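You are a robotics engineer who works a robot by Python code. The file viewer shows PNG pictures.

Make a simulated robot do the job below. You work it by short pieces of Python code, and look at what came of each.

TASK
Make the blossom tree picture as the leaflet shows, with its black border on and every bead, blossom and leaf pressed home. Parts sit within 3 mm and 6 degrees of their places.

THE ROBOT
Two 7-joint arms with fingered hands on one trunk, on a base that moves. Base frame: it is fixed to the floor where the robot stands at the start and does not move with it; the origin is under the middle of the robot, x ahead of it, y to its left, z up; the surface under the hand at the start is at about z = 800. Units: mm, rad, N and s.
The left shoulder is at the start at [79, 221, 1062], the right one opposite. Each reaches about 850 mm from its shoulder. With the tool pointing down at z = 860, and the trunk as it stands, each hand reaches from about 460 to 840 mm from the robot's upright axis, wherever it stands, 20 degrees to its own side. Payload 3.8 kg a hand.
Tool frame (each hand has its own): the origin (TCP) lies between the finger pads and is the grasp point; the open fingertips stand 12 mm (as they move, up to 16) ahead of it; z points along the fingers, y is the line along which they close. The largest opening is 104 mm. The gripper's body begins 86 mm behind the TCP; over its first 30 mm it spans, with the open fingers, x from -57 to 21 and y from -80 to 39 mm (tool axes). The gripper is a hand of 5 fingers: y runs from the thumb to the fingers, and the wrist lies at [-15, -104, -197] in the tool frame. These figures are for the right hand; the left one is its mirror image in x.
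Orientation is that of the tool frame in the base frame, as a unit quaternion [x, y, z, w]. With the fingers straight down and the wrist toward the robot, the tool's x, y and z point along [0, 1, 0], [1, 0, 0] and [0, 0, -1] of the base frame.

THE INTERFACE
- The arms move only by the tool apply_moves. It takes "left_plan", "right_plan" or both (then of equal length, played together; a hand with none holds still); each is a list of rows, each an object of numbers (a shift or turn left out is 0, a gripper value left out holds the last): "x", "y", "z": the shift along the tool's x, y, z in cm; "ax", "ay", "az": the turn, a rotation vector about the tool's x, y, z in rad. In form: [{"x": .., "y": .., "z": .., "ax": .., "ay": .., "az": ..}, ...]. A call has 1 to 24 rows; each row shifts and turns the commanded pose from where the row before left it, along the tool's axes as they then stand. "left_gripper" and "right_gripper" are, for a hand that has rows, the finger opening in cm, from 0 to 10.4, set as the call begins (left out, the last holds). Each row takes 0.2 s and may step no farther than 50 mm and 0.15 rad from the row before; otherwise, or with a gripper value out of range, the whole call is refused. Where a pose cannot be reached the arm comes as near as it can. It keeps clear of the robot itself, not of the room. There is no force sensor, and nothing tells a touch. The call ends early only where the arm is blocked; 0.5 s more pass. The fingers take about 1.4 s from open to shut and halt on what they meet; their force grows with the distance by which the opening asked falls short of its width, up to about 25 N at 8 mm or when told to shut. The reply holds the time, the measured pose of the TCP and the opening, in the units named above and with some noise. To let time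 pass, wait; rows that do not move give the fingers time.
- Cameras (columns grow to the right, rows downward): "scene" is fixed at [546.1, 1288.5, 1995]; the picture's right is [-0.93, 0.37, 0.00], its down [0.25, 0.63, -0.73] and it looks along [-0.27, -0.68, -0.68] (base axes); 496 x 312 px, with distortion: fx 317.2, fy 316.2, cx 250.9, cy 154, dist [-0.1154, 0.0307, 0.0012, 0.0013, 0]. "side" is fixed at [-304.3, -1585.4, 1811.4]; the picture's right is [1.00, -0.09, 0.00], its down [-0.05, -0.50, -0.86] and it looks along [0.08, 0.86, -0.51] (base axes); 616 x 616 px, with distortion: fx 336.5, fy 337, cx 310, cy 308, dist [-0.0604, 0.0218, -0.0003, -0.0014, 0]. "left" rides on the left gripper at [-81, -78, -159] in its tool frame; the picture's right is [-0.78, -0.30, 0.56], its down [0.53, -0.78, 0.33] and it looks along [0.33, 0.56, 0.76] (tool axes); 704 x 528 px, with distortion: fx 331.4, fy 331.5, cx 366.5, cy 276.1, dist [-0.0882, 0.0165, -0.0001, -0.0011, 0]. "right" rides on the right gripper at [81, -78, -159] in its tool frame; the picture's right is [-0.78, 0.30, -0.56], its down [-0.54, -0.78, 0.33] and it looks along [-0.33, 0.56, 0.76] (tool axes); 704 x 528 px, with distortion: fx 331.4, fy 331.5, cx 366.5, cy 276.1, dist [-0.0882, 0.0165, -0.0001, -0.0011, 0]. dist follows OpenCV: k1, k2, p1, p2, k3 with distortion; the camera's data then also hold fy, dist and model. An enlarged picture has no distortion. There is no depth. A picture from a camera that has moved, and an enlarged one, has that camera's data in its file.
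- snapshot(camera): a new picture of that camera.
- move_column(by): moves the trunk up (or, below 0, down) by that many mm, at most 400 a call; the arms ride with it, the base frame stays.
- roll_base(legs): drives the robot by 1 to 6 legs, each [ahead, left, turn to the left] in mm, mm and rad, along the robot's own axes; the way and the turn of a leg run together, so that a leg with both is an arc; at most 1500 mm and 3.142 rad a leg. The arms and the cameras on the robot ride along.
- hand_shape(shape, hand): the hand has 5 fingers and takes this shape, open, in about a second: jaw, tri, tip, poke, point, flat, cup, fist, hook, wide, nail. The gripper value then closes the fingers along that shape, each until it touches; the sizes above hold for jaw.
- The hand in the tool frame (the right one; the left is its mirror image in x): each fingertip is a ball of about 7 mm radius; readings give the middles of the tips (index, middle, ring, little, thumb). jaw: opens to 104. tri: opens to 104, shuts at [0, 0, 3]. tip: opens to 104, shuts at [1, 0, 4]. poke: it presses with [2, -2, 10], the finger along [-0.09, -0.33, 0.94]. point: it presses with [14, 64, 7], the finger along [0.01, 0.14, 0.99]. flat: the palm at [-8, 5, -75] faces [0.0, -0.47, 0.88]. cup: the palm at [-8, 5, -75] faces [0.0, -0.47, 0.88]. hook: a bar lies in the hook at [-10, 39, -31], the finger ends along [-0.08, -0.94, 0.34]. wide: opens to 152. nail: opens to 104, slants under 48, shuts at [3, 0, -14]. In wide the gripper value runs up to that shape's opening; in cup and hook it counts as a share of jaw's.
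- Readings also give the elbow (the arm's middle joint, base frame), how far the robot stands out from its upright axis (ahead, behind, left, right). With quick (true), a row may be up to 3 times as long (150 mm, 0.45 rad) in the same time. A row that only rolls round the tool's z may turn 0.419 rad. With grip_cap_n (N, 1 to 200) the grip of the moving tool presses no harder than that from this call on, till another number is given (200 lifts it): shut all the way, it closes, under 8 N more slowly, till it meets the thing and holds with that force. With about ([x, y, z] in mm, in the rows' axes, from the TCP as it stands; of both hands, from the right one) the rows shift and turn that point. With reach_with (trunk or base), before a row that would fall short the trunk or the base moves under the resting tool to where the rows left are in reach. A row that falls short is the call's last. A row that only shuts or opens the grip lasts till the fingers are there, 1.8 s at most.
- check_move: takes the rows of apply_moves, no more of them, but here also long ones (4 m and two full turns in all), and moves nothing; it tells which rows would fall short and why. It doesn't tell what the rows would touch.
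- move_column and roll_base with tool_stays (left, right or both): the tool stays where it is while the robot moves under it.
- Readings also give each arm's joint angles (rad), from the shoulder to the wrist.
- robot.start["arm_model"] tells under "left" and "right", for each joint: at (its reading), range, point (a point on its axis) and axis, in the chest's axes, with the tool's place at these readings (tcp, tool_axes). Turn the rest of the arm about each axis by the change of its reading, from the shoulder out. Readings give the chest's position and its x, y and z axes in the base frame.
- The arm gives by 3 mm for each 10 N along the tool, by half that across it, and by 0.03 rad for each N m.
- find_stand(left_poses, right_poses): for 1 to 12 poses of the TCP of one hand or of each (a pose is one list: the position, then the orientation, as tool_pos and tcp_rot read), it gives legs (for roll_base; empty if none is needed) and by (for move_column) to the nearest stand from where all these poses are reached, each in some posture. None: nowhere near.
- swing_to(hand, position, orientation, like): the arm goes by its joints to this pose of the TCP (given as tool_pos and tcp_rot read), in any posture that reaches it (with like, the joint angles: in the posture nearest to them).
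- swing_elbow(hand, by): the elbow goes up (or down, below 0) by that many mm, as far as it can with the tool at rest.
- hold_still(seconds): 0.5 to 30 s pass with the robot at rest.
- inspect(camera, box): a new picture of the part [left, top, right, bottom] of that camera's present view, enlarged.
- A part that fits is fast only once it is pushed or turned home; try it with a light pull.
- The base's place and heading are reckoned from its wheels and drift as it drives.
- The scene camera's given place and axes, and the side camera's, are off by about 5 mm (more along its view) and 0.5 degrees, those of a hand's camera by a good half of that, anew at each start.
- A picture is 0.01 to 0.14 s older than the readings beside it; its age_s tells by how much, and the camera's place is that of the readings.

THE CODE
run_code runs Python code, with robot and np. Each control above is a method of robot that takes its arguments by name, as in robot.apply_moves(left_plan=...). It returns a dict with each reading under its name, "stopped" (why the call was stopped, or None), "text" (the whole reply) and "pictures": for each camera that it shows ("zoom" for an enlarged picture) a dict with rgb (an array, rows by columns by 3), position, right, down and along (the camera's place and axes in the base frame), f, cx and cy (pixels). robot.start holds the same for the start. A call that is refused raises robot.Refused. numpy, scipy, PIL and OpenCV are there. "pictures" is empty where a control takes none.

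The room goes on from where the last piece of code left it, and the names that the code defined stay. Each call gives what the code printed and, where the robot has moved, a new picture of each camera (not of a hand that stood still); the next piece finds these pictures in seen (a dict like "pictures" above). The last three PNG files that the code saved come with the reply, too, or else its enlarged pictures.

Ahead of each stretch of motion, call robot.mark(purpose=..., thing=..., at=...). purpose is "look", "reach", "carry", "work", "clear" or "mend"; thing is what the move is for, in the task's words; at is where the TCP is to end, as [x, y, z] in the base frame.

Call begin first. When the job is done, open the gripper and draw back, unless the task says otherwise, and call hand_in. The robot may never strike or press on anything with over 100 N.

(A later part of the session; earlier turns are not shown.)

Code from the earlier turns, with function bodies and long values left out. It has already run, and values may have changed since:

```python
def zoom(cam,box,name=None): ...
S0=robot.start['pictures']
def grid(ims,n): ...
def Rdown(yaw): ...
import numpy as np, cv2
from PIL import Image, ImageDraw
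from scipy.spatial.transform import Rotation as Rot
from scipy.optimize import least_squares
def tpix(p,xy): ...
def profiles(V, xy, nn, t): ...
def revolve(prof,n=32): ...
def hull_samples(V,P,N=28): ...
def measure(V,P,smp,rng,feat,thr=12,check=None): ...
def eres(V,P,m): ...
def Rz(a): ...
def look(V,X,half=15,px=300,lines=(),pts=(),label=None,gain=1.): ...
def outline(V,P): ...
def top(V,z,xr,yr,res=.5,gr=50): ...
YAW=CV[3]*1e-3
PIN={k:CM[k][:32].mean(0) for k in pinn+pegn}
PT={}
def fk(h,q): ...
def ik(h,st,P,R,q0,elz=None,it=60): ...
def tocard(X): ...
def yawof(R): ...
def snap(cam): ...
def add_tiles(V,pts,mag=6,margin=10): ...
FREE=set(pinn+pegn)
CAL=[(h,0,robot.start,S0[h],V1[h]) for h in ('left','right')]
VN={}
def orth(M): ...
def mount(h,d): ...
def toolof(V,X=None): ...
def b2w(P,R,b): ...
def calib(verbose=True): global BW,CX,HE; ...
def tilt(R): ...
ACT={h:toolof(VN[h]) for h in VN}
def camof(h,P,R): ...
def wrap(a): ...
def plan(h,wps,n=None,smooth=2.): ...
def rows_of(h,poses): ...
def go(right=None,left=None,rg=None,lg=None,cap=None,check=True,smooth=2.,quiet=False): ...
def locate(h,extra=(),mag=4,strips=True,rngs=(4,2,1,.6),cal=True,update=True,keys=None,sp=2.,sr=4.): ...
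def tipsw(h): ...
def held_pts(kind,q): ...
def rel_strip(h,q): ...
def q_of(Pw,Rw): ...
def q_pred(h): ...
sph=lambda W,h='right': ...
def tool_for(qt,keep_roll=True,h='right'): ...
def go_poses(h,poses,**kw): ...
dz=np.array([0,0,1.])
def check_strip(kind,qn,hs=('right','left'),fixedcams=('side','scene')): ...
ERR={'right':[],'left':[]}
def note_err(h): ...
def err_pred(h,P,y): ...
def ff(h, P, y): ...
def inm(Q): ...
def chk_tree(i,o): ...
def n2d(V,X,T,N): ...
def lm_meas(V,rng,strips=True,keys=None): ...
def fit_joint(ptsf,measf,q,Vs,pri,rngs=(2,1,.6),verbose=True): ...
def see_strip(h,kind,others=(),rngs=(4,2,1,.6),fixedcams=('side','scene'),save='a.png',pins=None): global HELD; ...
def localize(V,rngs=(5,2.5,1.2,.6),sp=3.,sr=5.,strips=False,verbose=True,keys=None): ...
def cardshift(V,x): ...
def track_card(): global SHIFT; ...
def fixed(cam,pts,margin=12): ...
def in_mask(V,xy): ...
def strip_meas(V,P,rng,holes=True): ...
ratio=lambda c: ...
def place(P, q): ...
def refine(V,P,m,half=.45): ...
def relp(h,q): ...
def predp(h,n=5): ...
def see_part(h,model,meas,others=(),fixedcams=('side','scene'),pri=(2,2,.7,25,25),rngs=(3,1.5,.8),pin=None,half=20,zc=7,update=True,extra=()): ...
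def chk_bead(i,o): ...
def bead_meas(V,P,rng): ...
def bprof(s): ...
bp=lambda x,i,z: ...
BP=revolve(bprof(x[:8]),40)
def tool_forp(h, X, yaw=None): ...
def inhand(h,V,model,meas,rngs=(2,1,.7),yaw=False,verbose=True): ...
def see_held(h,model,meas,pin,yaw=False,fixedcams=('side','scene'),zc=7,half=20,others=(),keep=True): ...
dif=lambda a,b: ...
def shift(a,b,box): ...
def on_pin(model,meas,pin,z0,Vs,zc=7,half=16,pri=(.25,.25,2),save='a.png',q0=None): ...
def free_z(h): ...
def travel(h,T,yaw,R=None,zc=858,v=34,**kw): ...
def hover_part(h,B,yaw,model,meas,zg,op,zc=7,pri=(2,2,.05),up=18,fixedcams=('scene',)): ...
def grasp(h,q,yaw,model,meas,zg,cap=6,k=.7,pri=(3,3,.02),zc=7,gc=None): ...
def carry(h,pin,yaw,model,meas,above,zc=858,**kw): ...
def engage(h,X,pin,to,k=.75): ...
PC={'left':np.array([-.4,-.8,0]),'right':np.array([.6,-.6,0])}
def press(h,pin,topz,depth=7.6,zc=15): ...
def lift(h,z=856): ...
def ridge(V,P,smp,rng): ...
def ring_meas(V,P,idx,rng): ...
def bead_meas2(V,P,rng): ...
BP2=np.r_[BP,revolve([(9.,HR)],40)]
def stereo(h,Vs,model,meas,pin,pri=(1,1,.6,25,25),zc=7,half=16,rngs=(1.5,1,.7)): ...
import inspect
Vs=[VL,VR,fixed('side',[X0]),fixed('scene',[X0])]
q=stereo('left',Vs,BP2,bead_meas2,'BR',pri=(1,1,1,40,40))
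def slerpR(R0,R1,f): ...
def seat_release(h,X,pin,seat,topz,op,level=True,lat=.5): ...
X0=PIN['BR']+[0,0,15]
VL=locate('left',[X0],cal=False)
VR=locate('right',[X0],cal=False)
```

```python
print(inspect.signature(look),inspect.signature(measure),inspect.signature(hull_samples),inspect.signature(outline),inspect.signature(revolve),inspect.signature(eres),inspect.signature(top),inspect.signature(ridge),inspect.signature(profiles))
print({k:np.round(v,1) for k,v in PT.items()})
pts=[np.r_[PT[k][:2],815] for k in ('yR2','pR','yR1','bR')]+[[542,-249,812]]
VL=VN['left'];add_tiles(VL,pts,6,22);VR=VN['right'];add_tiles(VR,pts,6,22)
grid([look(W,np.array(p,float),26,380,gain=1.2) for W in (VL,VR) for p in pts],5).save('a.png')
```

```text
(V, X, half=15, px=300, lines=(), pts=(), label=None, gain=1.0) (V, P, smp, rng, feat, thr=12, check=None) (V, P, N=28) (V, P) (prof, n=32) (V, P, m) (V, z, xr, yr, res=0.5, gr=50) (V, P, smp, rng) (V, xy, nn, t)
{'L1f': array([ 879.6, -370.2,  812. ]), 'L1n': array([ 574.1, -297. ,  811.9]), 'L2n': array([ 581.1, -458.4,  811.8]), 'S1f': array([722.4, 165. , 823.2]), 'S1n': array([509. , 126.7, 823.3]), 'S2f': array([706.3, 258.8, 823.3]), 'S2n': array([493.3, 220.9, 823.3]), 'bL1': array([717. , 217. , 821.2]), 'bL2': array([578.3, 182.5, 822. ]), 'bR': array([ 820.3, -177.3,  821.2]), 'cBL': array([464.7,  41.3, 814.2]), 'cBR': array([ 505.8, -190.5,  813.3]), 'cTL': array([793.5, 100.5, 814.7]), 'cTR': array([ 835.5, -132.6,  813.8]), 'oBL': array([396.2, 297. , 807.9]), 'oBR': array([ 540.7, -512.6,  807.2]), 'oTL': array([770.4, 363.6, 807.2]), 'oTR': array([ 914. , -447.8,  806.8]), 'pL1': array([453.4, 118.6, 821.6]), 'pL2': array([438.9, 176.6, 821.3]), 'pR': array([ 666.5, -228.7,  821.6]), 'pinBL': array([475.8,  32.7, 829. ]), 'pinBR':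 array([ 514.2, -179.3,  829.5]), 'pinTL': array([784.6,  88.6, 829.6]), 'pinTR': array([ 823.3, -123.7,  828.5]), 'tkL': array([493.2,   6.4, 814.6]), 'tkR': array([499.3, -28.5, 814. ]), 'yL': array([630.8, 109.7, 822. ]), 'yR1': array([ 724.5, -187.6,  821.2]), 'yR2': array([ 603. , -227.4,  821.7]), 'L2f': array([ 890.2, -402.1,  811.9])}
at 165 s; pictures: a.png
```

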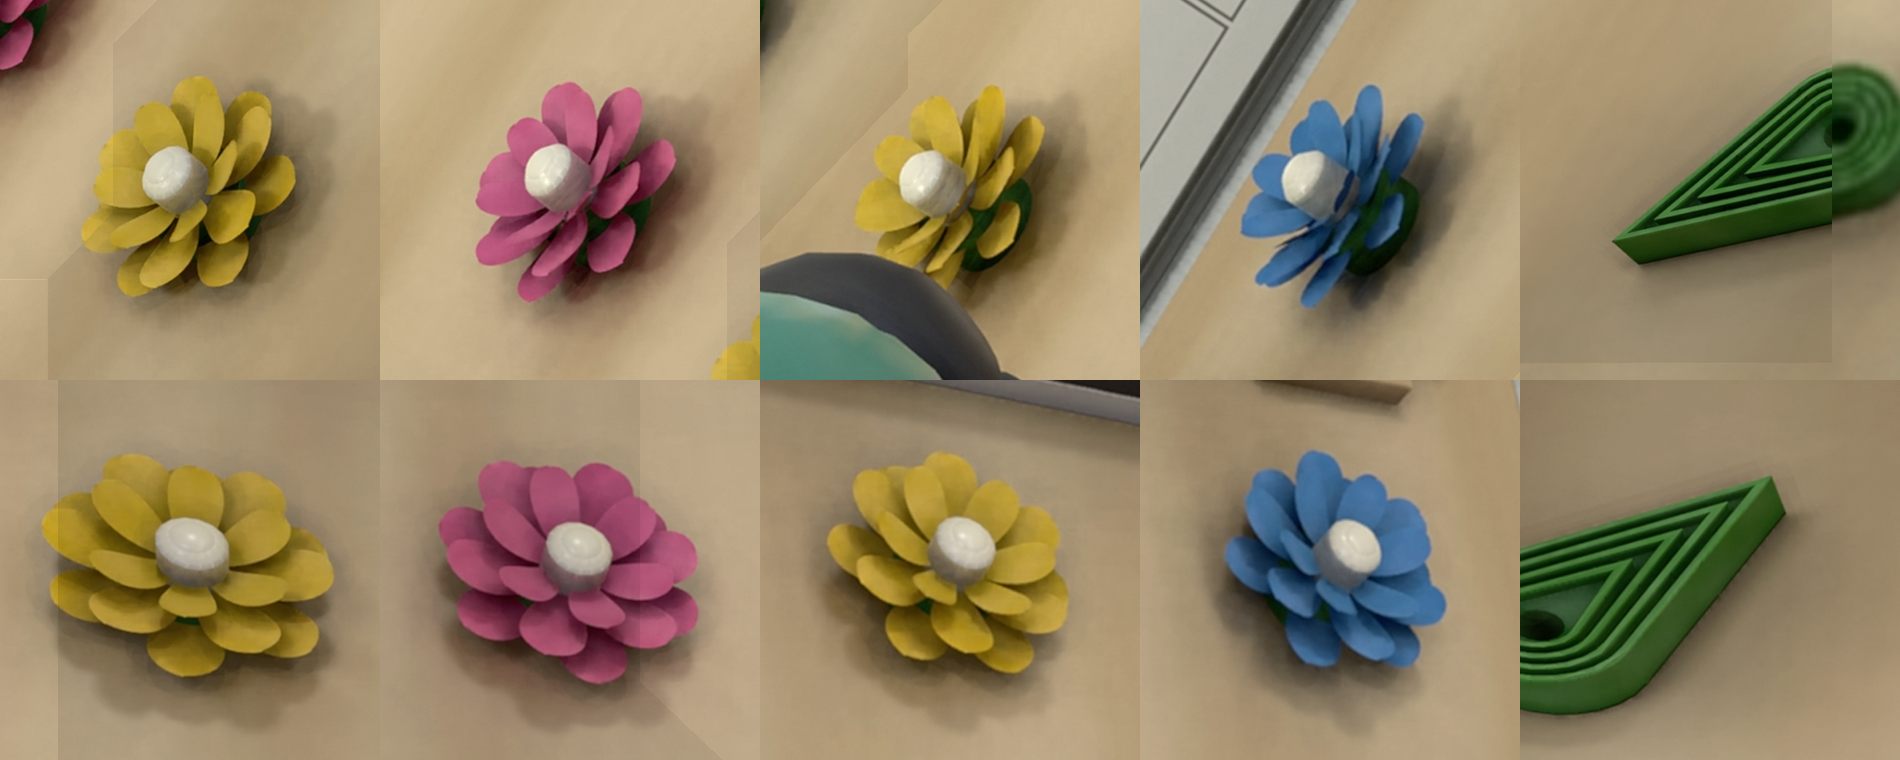

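```python
def tview(W,k,z=818,res=.07,h=21):
    p=PT[k];return np.array(top(W,z,(p[0]-h,p[0]+h),(p[1]-h,p[1]+h),res=res,gr=1000))
ims=[tview(W,k) for W in (VL,VR) for k in ('yR2','pR','yR1')]
print([i.shape for i in ims])
grid(ims,3).save('a.png')
for W in (VL,VR):
    for k in ('yR2','pR','yR1','bR'):
        e=W.pos-PT[k];print(W.cam,k,np.linalg.norm(e).round(),np.degrees(np.arcsin(e[2]/np.linalg.norm(e))).round(),np.degrees(np.arctan2(e[1],e[0])).round())
```

```text
[(600, 600, 3), (600, 600, 3), (600, 600, 3), (600, 600, 3), (600, 600, 3), (600, 600, 3)]
left yR2 262.0 44.0 -179.0
left pR 311.0 36.0 -179.0
left yR1 362.0 30.0 -172.0
left bR 448.0 24.0 -172.0
right yR2 357.0 56.0 -79.0
right pR 355.0 57.0 -98.0
right yR1 388.0 50.0 -110.0
right bR 425.0 44.0 -126.0
at 165 s; pictures: a.png
```

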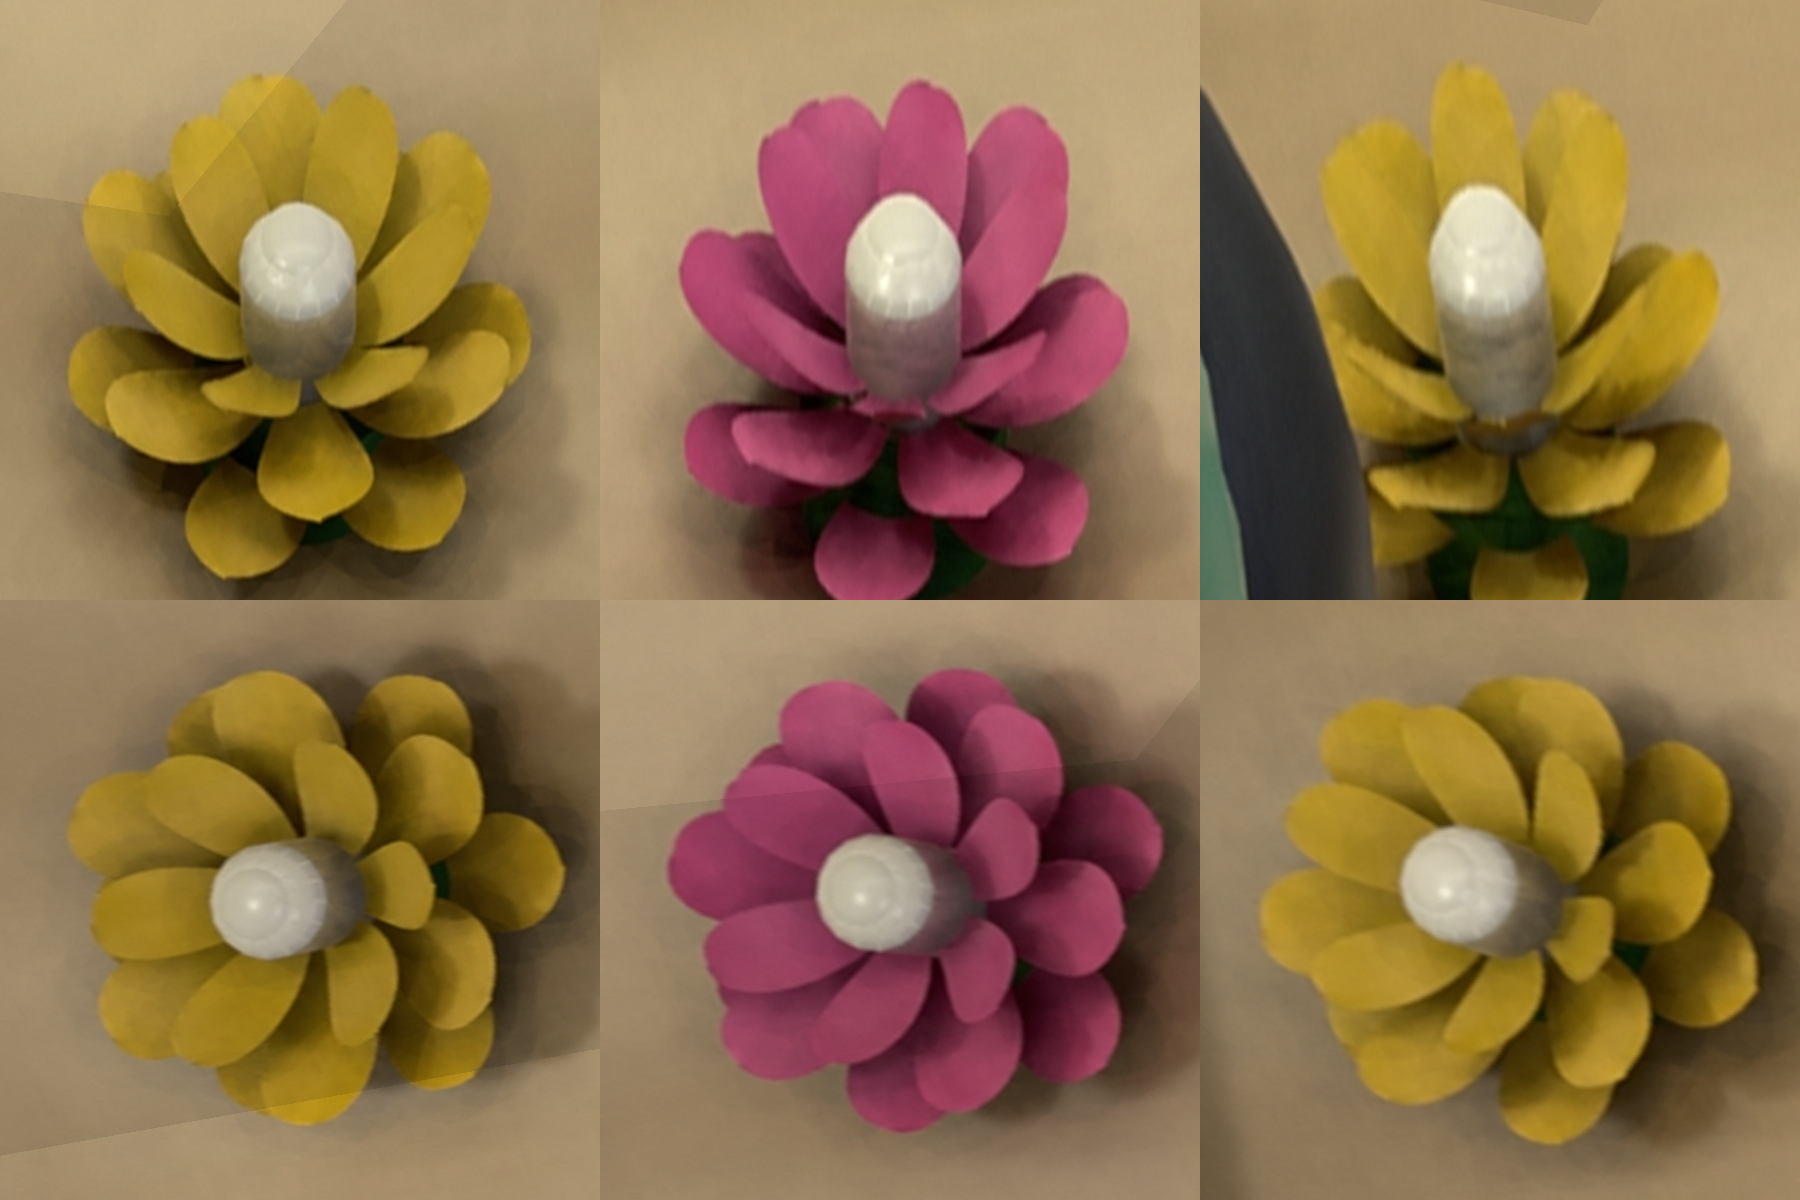

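```python
p=snap('right');Image.fromarray(p['rgb']).save('c.png')
a=zoom('left',[160,60,280,150]);b=zoom('left',[125,120,235,215]);
Image.fromarray(np.hstack([cv2.resize(a['rgb'],None,fx=1.3,fy=1.3),cv2.resize(b['rgb'],(cv2.resize(a['rgb'],None,fx=1.3,fy=1.3).shape[1],cv2.resize(a['rgb'],None,fx=1.3,fy=1.3).shape[0]))])).save('a.png')
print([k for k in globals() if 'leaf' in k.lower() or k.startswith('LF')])
```

```text
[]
at 165 s; pictures: c.png, a.png
```

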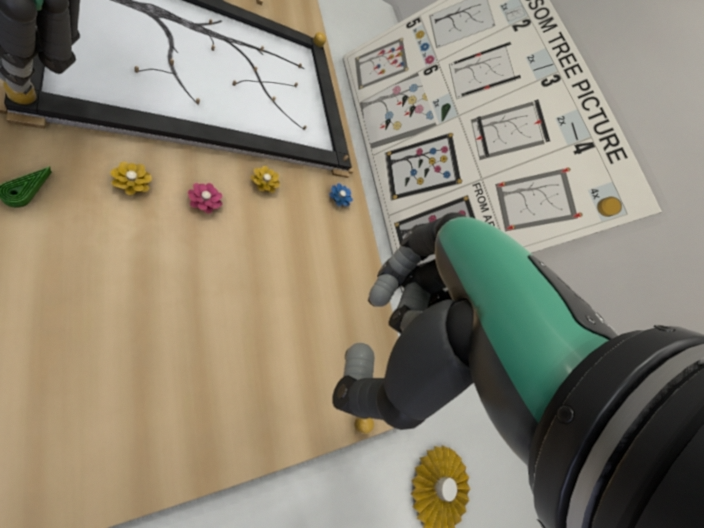

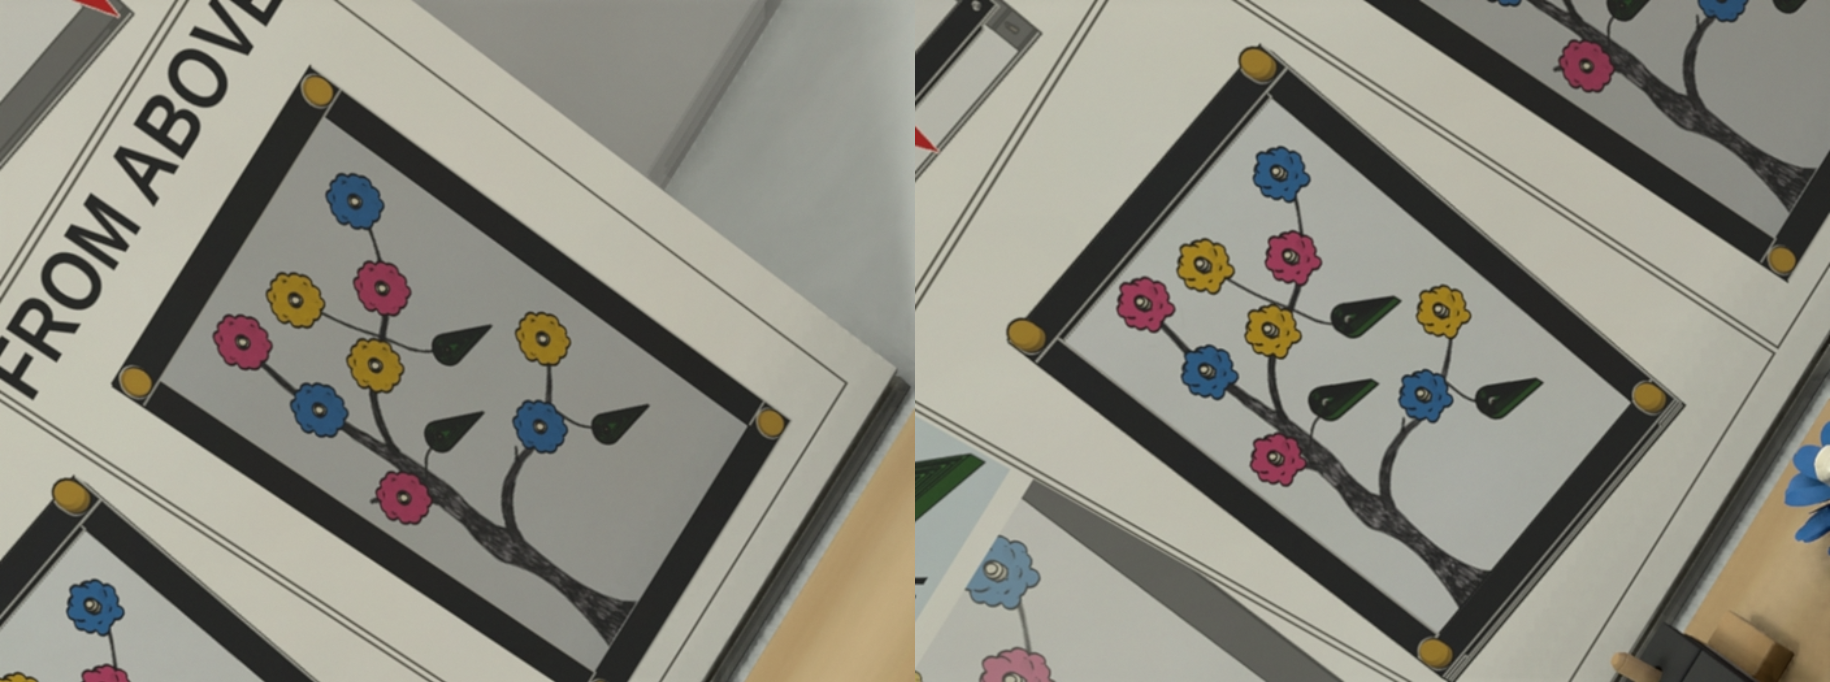

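```python
TS=np.array([.0,.2,.35,.48,.6,.7,.79,.86,.92,.965,.99,1.]);TT_=np.r_[TS,TS[-2:0:-1]];SG=np.r_[np.ones(len(TS)),-np.ones(len(TS)-2)];NPT=len(TT_)
def petal(r0,r1,z0,z1,b,W,p,e,c):
    t=TT_;r=r0+(r1-r0)*t;z=z0+(z1-z0)*(t+b*t*(1-t));w=W*np.abs(np.sin(np.pi*t**p))**e
    a=np.arctan2(z1-z0,r1-r0);l=c*(w/W)**2
    return np.c_[r-l*np.sin(a),w*SG,z+l*np.cos(a)]
def centre_prof(r,zs,zt,rt):
    return [(r,zs-4),(r,zs),(r-(r-rt)*.45,zs+(zt-.5-zs)*.6),(rt,zt-.5),(rt*.5,zt-.12),(.01,zt)]
def blossom(th):
    P=[]
    for k in range(3):
        r1,z1,z0,W,ph=th[5*k:5*k+5];pe=petal(th[15],r1,z0,z1,th[16],W,th[17],th[18],th[19])
        for i in range(6): P.append(pe@Rz(np.radians(60*i+ph)).T)
    return np.vstack(P+[revolve(centre_prof(*th[20:24]),24)])
NPE=18*NPT
TH=np.array([16.5,5.5,3,4,0, 15,9,4,3.9,30, 12,12,5,3.2,0, 2.5,-.3,1.4,.6,.8, 4,12,14,2.4])
FEAT={'y':lambda c:150*(c[...,2]+8)/(c[...,0]+8),'p':lambda c:200*(c[...,1]+8)/(c[...,0]+8),'b':lambda c:110*np.minimum((c[...,0]+8)/(c[...,2]+8),1.1)}
def inpoly(pts,poly):
    x,y=pts[:,0:1],pts[:,1:2];a=poly;b=np.roll(poly,-1,0)
    return (((a[:,1]>y)!=(b[:,1]>y))&(x<(b[:,0]-a[:,0])*(y-a[:,1])/(b[:,1]-a[:,1]+1e-15)+a[:,0])).sum(1)%2==1
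from scipy.spatial import ConvexHull
def sil_samples(V,P,mg=.35):
    xy=V.n(P);dep=V.depth(P).mean();polys=[xy[i*NPT:(i+1)*NPT] for i in range(18)]
    C=xy[NPE:];hull=C[ConvexHull(C).vertices];A=[];B=[];N=[]
    hl=[p[ConvexHull(p).vertices] for p in polys]
    for i,p in enumerate(polys):
        j=np.arange(3,NPT-3);a=p[j];b=p[j+1];d=b-a;n=np.c_[d[:,1],-d[:,0]];n/=np.linalg.norm(n,axis=1)[:,None]+1e-15
        ar=np.sum(p[:,0]*np.roll(p[:,1],-1)-p[:,1]*np.roll(p[:,0],-1))/2;n*=np.sign(ar)
        if abs(ar)*dep*dep<18: continue
        ok=np.linalg.norm(d,axis=1)*dep>.2;m=(a+b)/2
        for off in (.05,.9):
            t=m+n*off/dep
            for k,pp in enumerate(hl):
                if k!=i or off>.5: ok&=~inpoly(t,pp)
            ok&=~inpoly(t,hull)
        A+=list(i*NPT+j[ok]);B+=list(i*NPT+j[ok]+1);N+=list(n[ok])
    return np.array(A,int),np.array(B,int),np.full((len(A),1),.5),np.array(N).reshape(-1,2)
def bl_lines(P): return [(P[i*NPT:(i+1)*NPT],(255,0,0) if i<6 else (0,255,255) if i<12 else (255,255,255)) for i in range(18)]
def bmask(c,col):
    c=c.astype(float)+4
    return {'y':c[...,2]/c[...,0]<.42,'p':c[...,1]/c[...,0]<.6,'b':c[...,0]/c[...,2]<.62}[col]
QB={k:np.r_[PT[k][:2],808.4,0,0,0] for k in ('yR2','pR','yR1','bR')}
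QB['yR2'][5]=np.radians(-88)*1e3;QB['pR'][5]=np.radians(-70)*1e3;QB['yR1'][5]=np.radians(-112+60)*1e3
M=blossom(TH)
grid([look(W,QB[k][:3]+[0,0,7],22,450,bl_lines(place(M,QB[k]))+[(outline(W,place(M,QB[k])[NPE:]),(0,255,0))]) for W in (VL,VR) for k in QB],4).save('a.png')
```

```text
at 165 s; pictures: a.png
```

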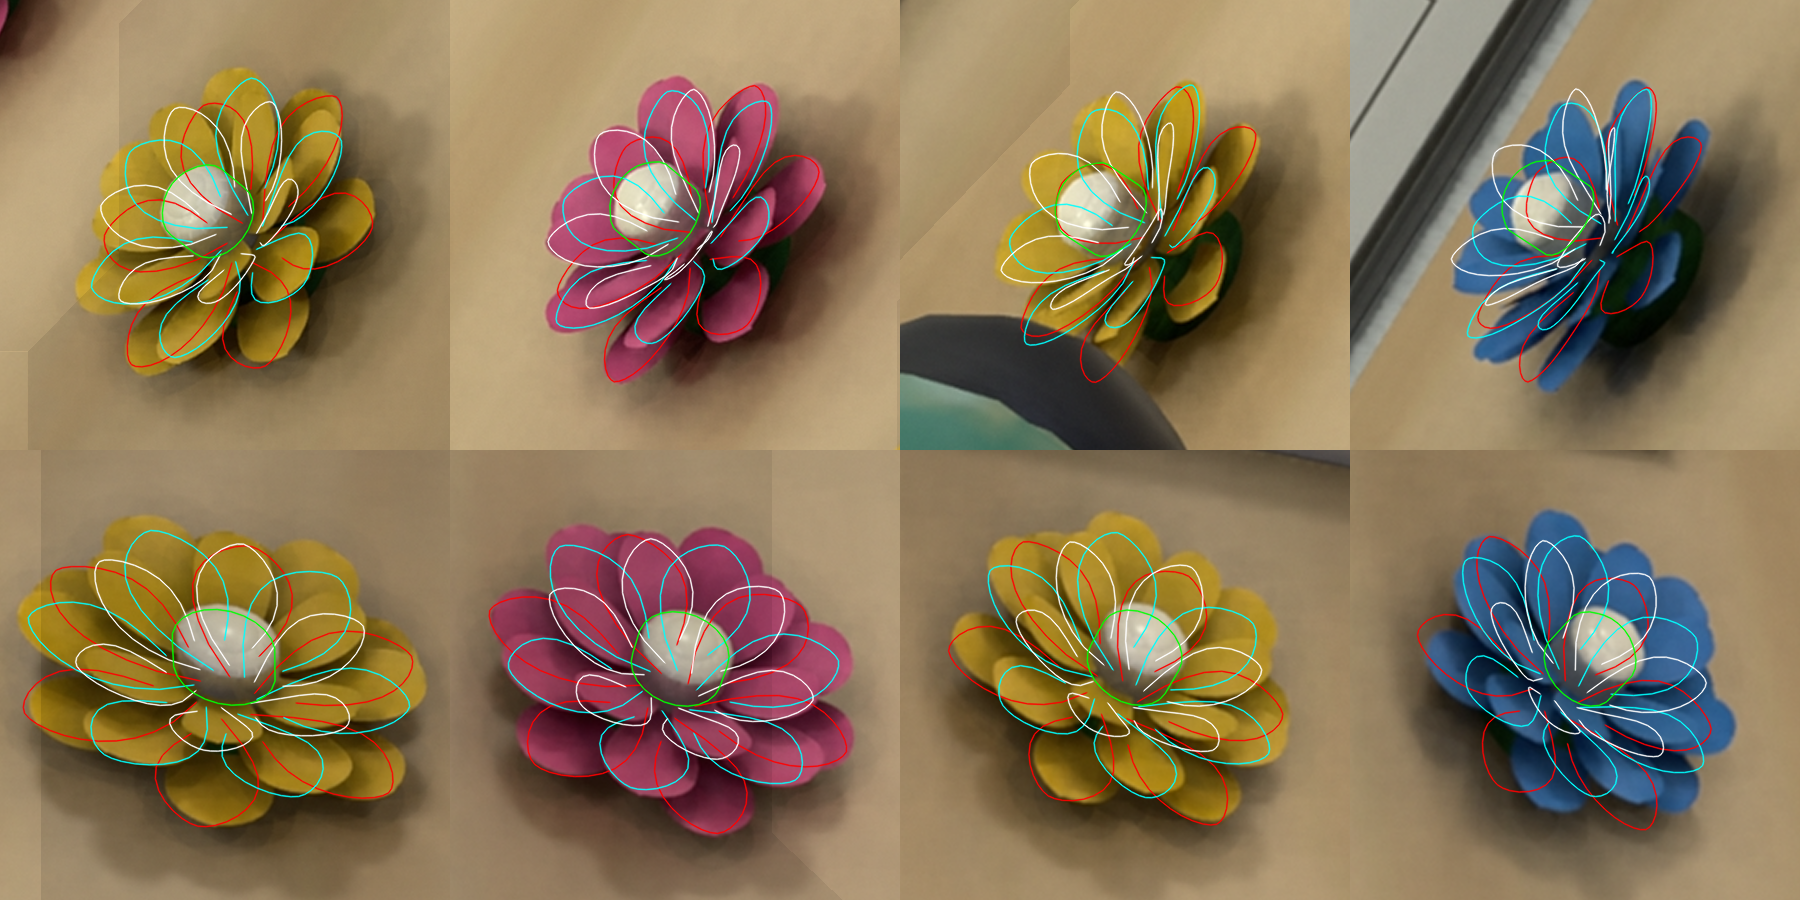

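```python
COL='y'
def chk_pet(col):
    def f(i,o): return bool(bmask(np.asarray(i)[None],col)[0]) and not bool(bmask(np.asarray(o)[None],col)[0]) and np.max(i)>40 and not (o[1]>1.25*o[0] and o[1]>1.25*o[2])
    return f
def chk_cen(col):
    def f(i,o): return bool(bmask(np.asarray(o)[None],col)[0]) and np.min(i)>.72*np.max(i) and np.min(i)>70
    return f
def bl_meas(V,P,rng,col=None):
    col=col or COL;hand=V.cam in('left','right')
    m1=measure(V,P,sil_samples(V,P),rng,FEAT[col],10,chk_pet(col))
    a,b,w,nn=hull_samples(V,P[NPE:],40);a=a+NPE;b=b+NPE;X=P[a]*(1-w)+P[b]*w
    ax=P[-24:].mean(0)-P[NPE:NPE+24].mean(0);ax/=np.linalg.norm(ax);k=(X-P[-24:].mean(0))@ax>-5
    m2=measure(V,P,(a[k],b[k],w[k],nn[k]),rng,lambda c:255-FEAT[col](c),10,chk_cen(col))
    ms=[x for x in (m1,m2) if len(x[0])]
    if not ms: return m1
    m=tuple(np.concatenate(z) for z in zip(*ms))
    return m[:5]+(np.minimum(m[5],V.depth(P[m[0]])/(.25 if hand else 1.2)),)
def yaw_search(Vs,q,col,M,step=4):
    sc=[];ys=np.arange(0,60,step)
    for y in ys:
        qq=q.copy();qq[5]=np.radians(y)*1e3;P=place(M,qq);s=0
        for V in Vs:
            m=measure(V,P,sil_samples(V,P),1.5,FEAT[col],10,chk_pet(col))
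            if len(m[0]): s+=np.sum(np.exp(-(eres(V,P,m[:5]+(V.depth(P[m[0]]),))/.7)**2))
        sc.append(s)
    return ys[np.argmax(sc)],np.round(sc)
print(yaw_search([VL,VR],QB['bR']+[0,-1,0,0,0,0],'b',M))
QB['bR'][5]=np.radians(yaw_search([VL,VR],QB['bR']+[0,-1,0,0,0,0],'b',M)[0])*1e3
keys=list(QB);Vv=[VL,VR]
x=np.r_[TH,np.concatenate([QB[k][[0,1,5]] for k in keys]),np.zeros(12)];x0=x.copy();NT=len(TH)
pri=np.r_[np.tile([2,2,1.5,1,5],3),[1,.5,.5,.3,1],[1,1,1.5,1],np.tile([3,3,200],4),np.tile([.5,.5,.5,1.5,1.5,1.5],2)];pri[4]=.01
def unp(x):
    M=blossom(x[:NT]);qs=[np.r_[x[NT+3*i:NT+3*i+2],808.4,0,0,x[NT+3*i+2]] for i in range(4)]
    return M,qs,[V.moved(x[NT+12+6*j:NT+18+6*j]) for j,V in enumerate(Vv)]
for rng in (2.2,1.6,1.2,.8,.7):
    M,qs,Ws=unp(x);ms=[[bl_meas(W,place(M,q_),rng,k[0]) for W in Ws] for k,q_ in zip(keys,qs)]
    def res(x):
        M,qs,Ws=unp(x);return np.concatenate([(x-x0)/pri]+[eres(W,place(M,q_),m) for q_,mm in zip(qs,ms) for W,m in zip(Ws,mm) if len(m[0])])
    s=least_squares(res,x,loss='soft_l1',x_scale=pri,max_nfev=25);x=s.x
    print(rng,[[len(m[0]) for m in mm] for mm in ms],np.median(np.abs(s.fun[len(x):])))
print(x[:15].reshape(3,5),x[15:NT],x[NT:NT+12].reshape(4,3),x[NT+12:])
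M,qs,Ws=unp(x)
grid([look(W,q_[:3]+[0,0,7],22,450,bl_lines(place(M,q_))+[(outline(W,place(M,q_)[NPE:]),(0,255,0))],[(ms[i][j][4],(0,255,0))]) for j,W in enumerate(Ws) for i,q_ in enumerate(qs)],4).save('a.png')
```

```text
(np.int64(28), array([37., 50., 54., 53., 50., 49., 53., 57., 48., 33., 20., 14., 18., 24., 31.]))
code114:4: RuntimeWarning: divide by zero encountered in power
  t=TT_;r=r0+(r1-r0)*t;z=z0+(z1-z0)*(t+b*t*(1-t));w=W*np.abs(np.sin(np.pi*t**p))**e
code114:13: RuntimeWarning: invalid value encountered in matmul
  for i in range(6): P.append(pe@Rz(np.radians(60*i+ph)).T)
2.2 [[119, 113], [123, 132], [107, 105], [103, 97]] 0.7320918632566704
1.6 [[116, 116], [118, 123], [94, 108], [124, 129]] 0.527896858439007
1.2 [[116, 114], [117, 116], [89, 109], [120, 125]] 0.5130374652092053
0.8 [[114, 113], [116, 117], [91, 109], [122, 126]] 0.5048801841306265
0.7 [[111, 106], [113, 117], [89, 104], [120, 124]] 0.49897236800092093
[[16.59  6.09  3.07  4.38 -0.  ]
 [15.94 10.6   4.34  4.09 30.54]
 [12.   13.55  5.23  3.16  1.09]] [ 2.53 -0.44  1.81  0.36  0.96  4.03 12.83 15.11  1.92] [[  603.84  -228.06 -1450.02]
 [  667.12  -229.69 -1233.72]
 [  725.22  -187.96  -924.58]
 [  820.97  -177.75   244.51]] [-0.65  0.21 -0.4  -4.56 -6.66 -0.52  0.42 -0.13 -0.23 -1.04 -0.36  0.4 ]
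at 165 s; pictures: a.png
```

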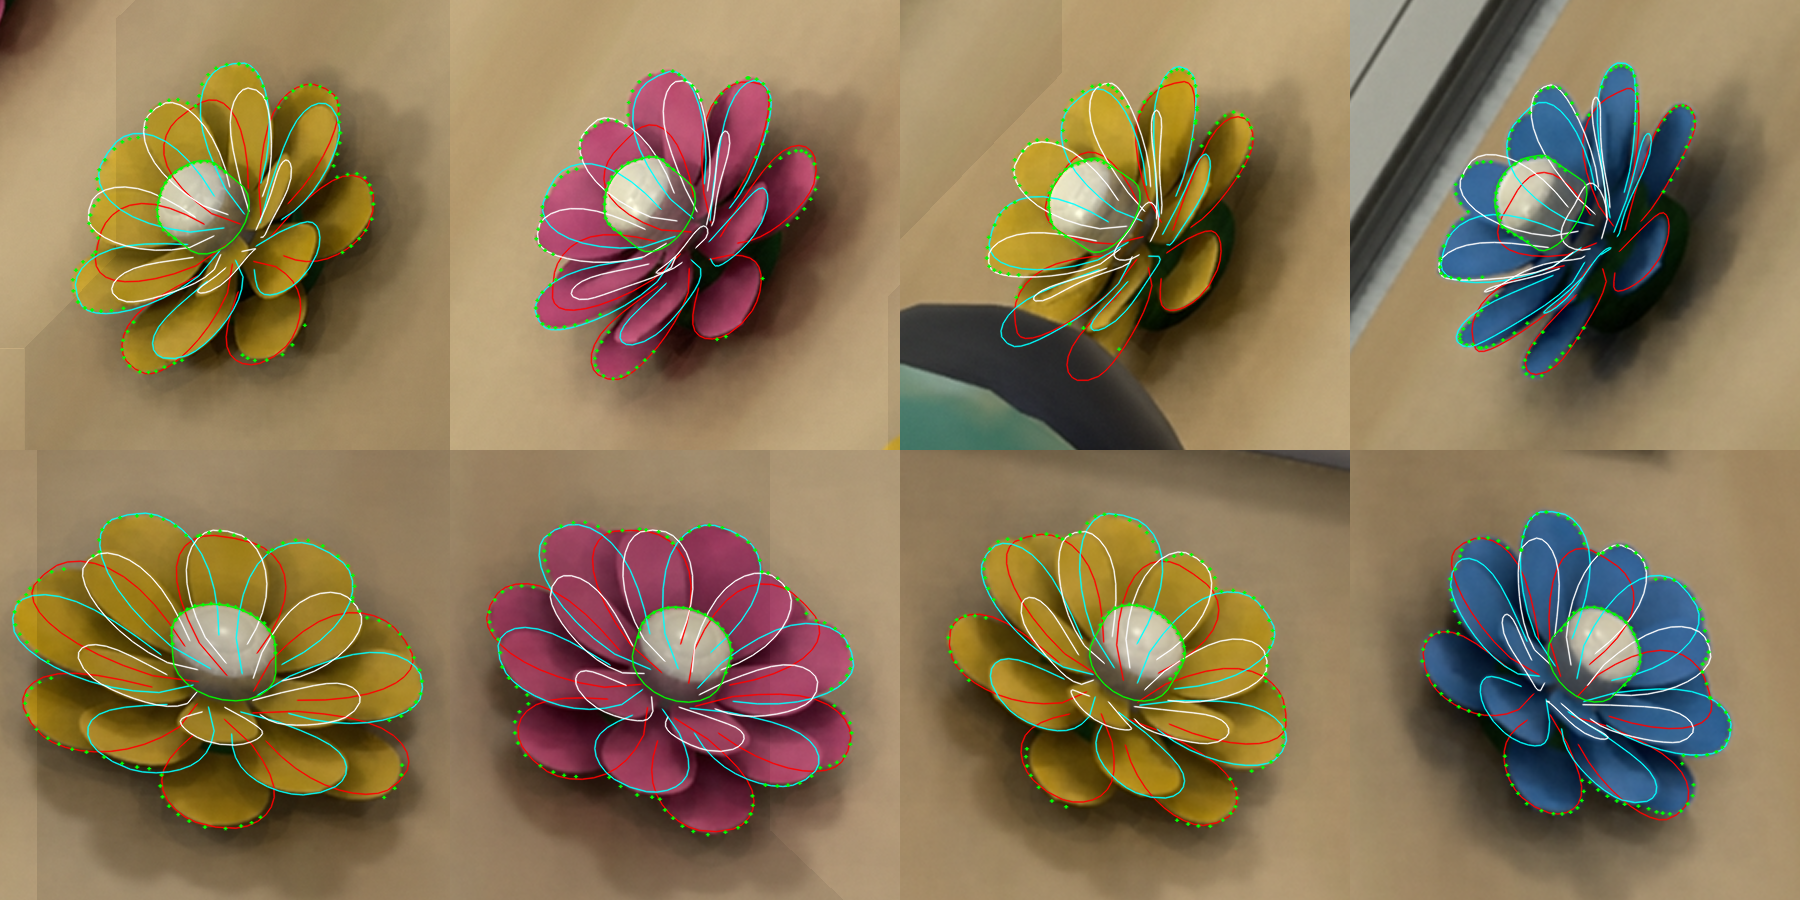

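```python
TH=x[:NT].copy();TH[9]=30;TH[14]=0;BM=blossom(TH)
for k,q_ in zip(keys,qs): QB[k]=q_
UV={k:tocard(PIN[k])[:2] for k in PIN};print({k:v.round(1) for k,v in UV.items()})
a=zoom('left',[160,60,280,150])['rgb'];b=zoom('left',[125,120,235,215])['rgb'];print(a.shape,b.shape)
s_=1/1.3
pa={'g1':(243,342),'g2':(319,409),'g3':(404,497),'g4':(296,300),'g5':(375,365),'g6':(382,288),'g7':(355,202),'g8':(540,426),'g9':(543,338)}
pb={'g1':(1145,304),'g2':(1209,371),'g3':(1278,459),'g4':(1205,265),'g5':(1272,330),'g6':(1293,257),'g7':(1281,173),'g8':(1425,395),'g9':(1444,311)}
A=cv2.resize(a,None,fx=1.3,fy=1.3,interpolation=cv2.INTER_CUBIC);Bi=cv2.resize(b,(A.shape[1],A.shape[0]),interpolation=cv2.INTER_CUBIC)
ims=[]
for I,pp,ox in ((A,pa,0),(Bi,pb,A.shape[1])):
    Hm,_=cv2.findHomography(np.array([UV[k] for k in pp]),np.array([pp[k] for k in pp],float)-[ox,0])
    row=[]
    for k in pp:
        g=np.linspace(22,-22,200);U,Vv_=np.meshgrid(g+UV[k][0],g+UV[k][1],indexing='ij');w=cv2.perspectiveTransform(np.dstack([U,Vv_]),Hm).astype(np.float32)
        row.append(cv2.remap(I,w[...,0],w[...,1],cv2.INTER_CUBIC))
    av=np.mean([r.max(-1)/np.median(r.max(-1)[70:130,70:130]) for r in row],0);av=np.dstack([np.clip(av*190,0,255).astype(np.uint8)]*3)
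    ims+=row+[av]
grid([np.clip(cv2.resize(i,None,fx=1.8,fy=1.8)*1.3,0,255).astype(np.uint8) for i in ims],5).save('a.png')
```

```text
{'TL': array([157. , 108.1]), 'TR': array([ 157. , -108.1]), 'BR': array([-157. , -108.1]), 'BL': array([-157. ,  108.1]), 'g1': array([120.6,  49.2]), 'g2': array([66.3, 57.2]), 'g3': array([ 1. , 73.3]), 'g4': array([108.6,   8. ]), 'g5': array([53.2, 13.1]), 'g6': array([ 72.4, -30.1]), 'g7': array([109.6, -65.3]), 'g8': array([-43.2, -16.1]), 'g9': array([-18.1, -64.3]), 'l1': array([ 2. , 27.1]), 'l2': array([ 24.1, -22.1]), 'l3': array([-76.3, -40.2])}
(525, 704, 3) (525, 704, 3)
at 165 s; pictures: a.png
```

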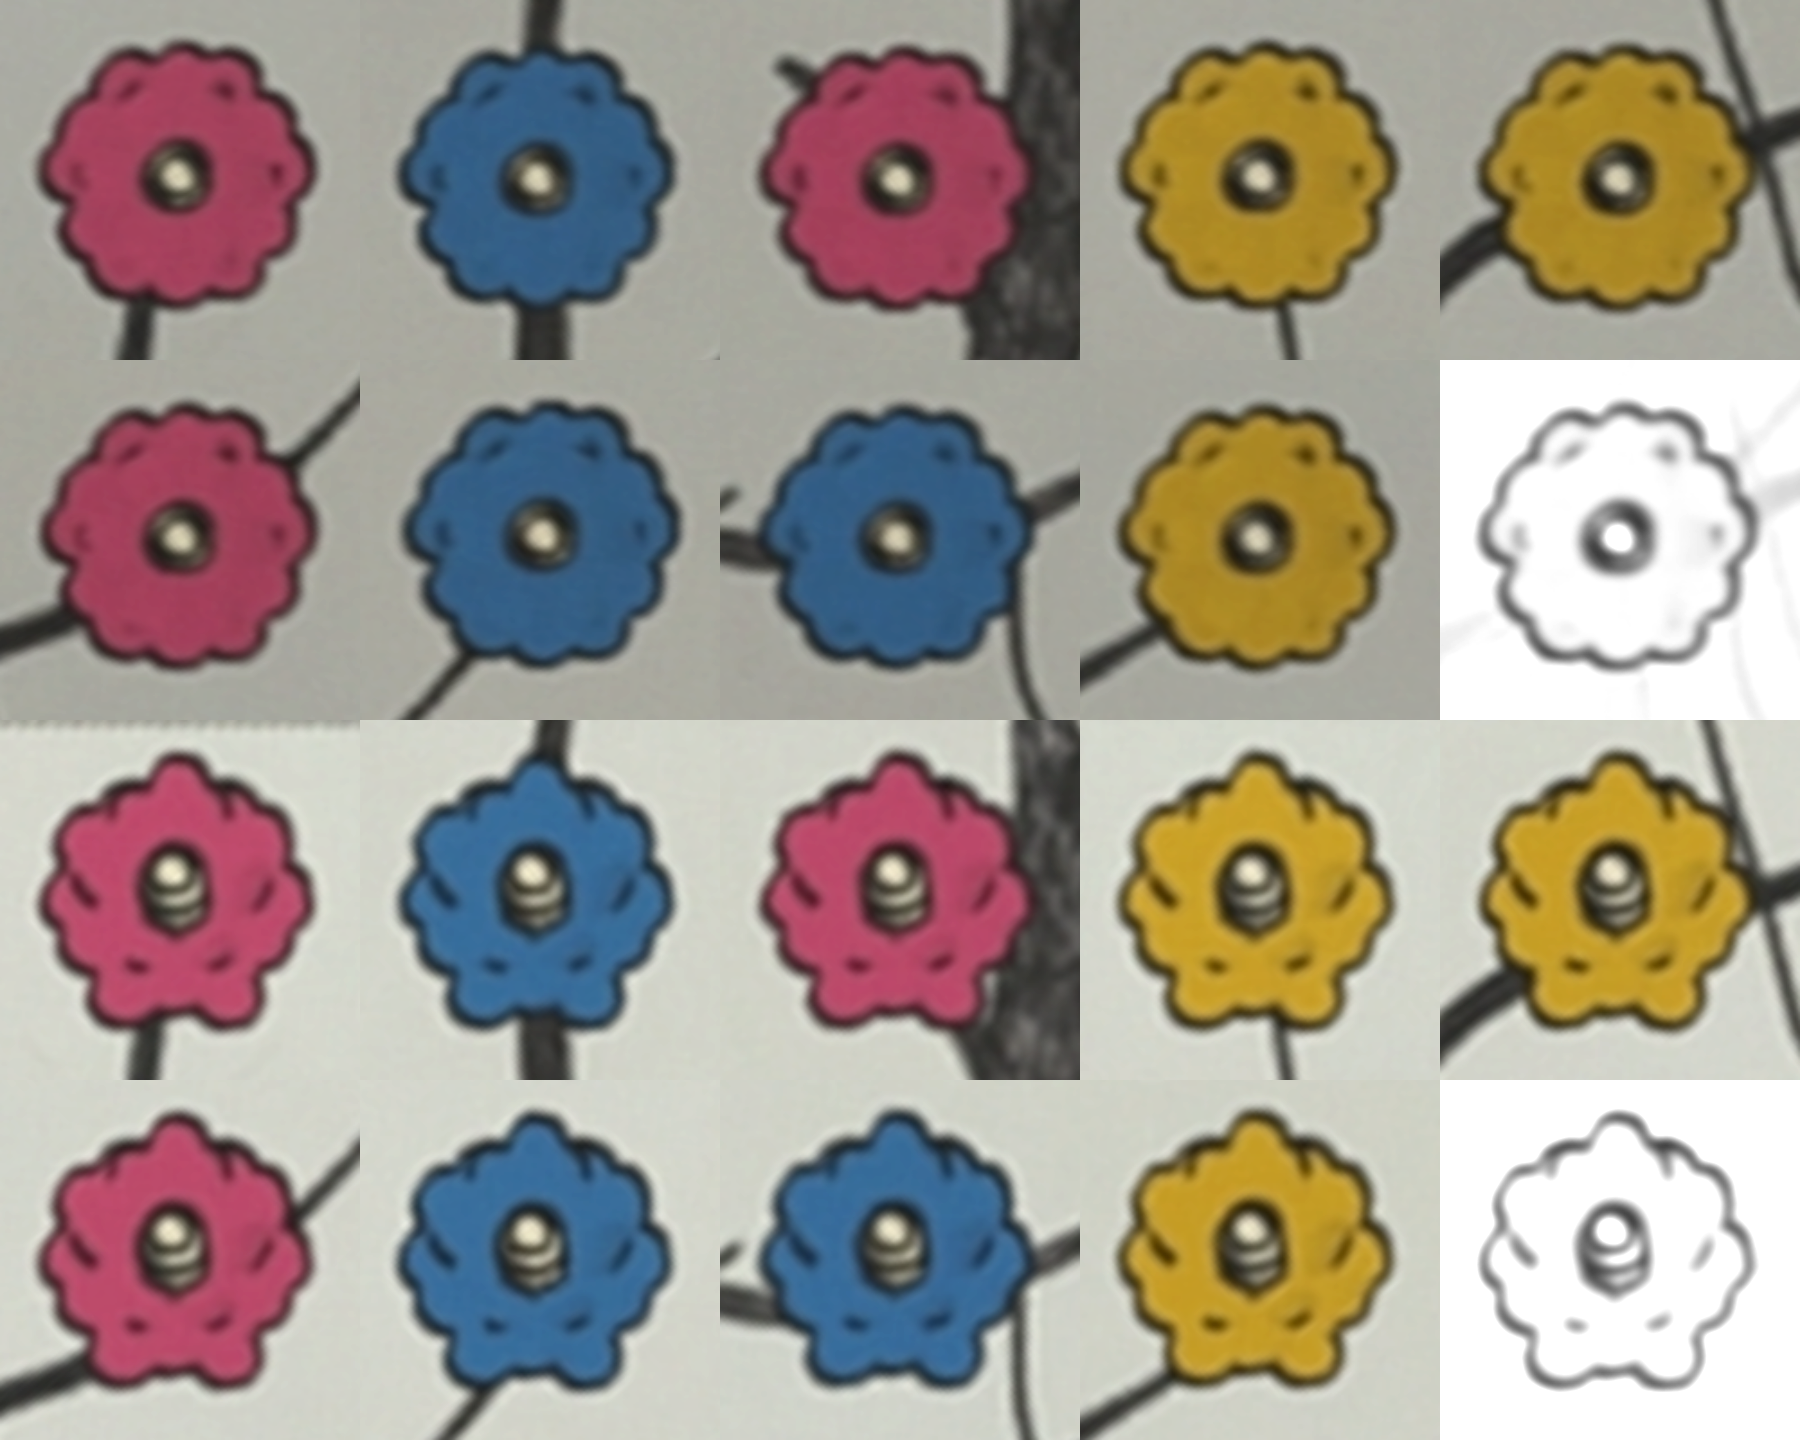

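```python
YB=30+np.degrees(YAW)
def best_cal(X,n=2,start=0):
    out=[]
    for i,c in enumerate(CAL):
        V=c[4]
        if i<start or V.depth(X[None])[0]<50: continue
        xy=V.n(X[None]);uv=tpix(S0[V.cam],xy)[0]
        if np.abs(xy).max()<1.2 and 20<uv[0]<684 and 20<uv[1]<508: out.append((i,V.cam,int(np.linalg.norm(V.pos-X))))
    return out
for k in ('yL','bL1','bL2','pL1','pL2'): print(k,best_cal(PT[k]))
print(len(CAL))
pl=[np.r_[PT[k][:2],815] for k in ('yL','bL1','bL2','pL1','pL2')]
VS=fixed('scene',pl);VD=fixed('side',pl)
grid([look(W,p,26,300,gain=1.2) for W in (VS,VD) for p in pl],5).save('a.png')
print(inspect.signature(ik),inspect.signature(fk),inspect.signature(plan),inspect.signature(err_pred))
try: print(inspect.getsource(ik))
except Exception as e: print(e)
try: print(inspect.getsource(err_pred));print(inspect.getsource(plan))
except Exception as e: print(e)
print(ERR)
```

```text
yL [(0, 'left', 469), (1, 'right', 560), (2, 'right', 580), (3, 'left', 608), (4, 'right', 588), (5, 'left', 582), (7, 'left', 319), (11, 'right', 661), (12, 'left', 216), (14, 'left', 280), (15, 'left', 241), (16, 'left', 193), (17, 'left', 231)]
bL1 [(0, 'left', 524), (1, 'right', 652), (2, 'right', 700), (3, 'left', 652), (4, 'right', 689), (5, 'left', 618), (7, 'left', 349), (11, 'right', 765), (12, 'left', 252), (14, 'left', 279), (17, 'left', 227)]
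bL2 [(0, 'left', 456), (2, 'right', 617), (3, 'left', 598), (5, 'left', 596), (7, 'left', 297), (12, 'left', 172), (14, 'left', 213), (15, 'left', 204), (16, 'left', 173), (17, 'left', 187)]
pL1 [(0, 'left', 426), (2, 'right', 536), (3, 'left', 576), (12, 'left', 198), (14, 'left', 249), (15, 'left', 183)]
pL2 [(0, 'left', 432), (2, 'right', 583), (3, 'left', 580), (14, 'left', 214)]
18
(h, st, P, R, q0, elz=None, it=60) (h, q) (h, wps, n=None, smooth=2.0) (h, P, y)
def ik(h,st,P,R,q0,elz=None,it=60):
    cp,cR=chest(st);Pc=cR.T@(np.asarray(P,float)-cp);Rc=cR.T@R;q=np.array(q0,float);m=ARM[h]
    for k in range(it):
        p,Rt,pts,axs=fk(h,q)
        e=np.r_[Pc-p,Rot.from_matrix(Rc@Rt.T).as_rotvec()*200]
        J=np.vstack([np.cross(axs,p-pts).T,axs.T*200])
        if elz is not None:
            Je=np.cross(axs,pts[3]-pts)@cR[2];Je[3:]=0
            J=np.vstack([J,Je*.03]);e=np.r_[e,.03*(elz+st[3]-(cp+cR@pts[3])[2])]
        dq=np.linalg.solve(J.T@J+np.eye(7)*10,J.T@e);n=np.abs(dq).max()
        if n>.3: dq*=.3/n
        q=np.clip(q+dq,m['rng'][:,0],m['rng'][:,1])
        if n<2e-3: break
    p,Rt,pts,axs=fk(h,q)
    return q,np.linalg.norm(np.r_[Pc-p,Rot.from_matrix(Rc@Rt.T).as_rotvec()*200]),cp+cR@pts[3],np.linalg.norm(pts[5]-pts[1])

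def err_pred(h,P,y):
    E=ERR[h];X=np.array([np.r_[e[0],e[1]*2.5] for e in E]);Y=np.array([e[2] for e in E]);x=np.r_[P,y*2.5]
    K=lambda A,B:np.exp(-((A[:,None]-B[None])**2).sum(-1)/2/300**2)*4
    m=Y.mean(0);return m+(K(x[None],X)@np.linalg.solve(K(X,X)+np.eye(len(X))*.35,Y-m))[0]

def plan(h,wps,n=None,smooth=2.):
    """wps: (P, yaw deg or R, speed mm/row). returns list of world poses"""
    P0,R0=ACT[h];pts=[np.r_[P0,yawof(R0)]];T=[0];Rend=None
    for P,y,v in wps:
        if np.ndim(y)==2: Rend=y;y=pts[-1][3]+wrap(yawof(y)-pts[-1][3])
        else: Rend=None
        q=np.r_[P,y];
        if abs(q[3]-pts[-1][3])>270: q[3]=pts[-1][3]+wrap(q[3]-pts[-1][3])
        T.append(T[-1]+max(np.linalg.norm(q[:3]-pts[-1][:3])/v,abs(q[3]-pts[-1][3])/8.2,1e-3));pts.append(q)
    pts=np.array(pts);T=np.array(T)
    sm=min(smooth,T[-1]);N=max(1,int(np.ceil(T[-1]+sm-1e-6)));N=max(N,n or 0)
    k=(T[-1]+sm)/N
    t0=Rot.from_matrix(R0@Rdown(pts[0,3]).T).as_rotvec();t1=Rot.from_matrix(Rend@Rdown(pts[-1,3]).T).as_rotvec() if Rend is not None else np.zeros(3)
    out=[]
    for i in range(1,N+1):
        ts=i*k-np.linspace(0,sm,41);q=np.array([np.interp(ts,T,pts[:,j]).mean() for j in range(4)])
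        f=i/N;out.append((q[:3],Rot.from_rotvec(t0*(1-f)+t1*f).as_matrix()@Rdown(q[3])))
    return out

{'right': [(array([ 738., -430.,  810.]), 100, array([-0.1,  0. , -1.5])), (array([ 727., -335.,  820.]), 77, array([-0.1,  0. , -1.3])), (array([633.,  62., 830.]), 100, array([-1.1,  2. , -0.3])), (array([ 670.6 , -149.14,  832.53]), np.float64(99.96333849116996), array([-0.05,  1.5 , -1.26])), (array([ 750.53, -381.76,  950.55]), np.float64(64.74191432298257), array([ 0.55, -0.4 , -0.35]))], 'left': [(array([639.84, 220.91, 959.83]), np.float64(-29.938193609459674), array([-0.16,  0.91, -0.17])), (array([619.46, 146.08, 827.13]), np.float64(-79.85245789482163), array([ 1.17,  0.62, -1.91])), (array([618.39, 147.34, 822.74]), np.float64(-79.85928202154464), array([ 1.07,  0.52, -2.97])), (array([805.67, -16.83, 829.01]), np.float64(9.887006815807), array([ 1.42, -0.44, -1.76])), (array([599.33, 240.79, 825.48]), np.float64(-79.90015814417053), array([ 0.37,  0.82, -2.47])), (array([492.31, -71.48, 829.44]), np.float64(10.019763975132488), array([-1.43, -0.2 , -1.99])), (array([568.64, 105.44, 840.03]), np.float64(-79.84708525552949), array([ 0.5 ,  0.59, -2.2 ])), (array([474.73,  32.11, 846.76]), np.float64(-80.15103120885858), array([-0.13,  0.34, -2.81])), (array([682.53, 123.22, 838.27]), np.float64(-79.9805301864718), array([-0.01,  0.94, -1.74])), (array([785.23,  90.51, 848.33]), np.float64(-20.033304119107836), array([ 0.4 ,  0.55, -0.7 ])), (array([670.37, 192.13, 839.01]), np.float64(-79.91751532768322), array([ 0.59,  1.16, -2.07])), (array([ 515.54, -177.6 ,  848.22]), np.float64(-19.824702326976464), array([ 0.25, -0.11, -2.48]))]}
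at 165 s; pictures: a.png
```

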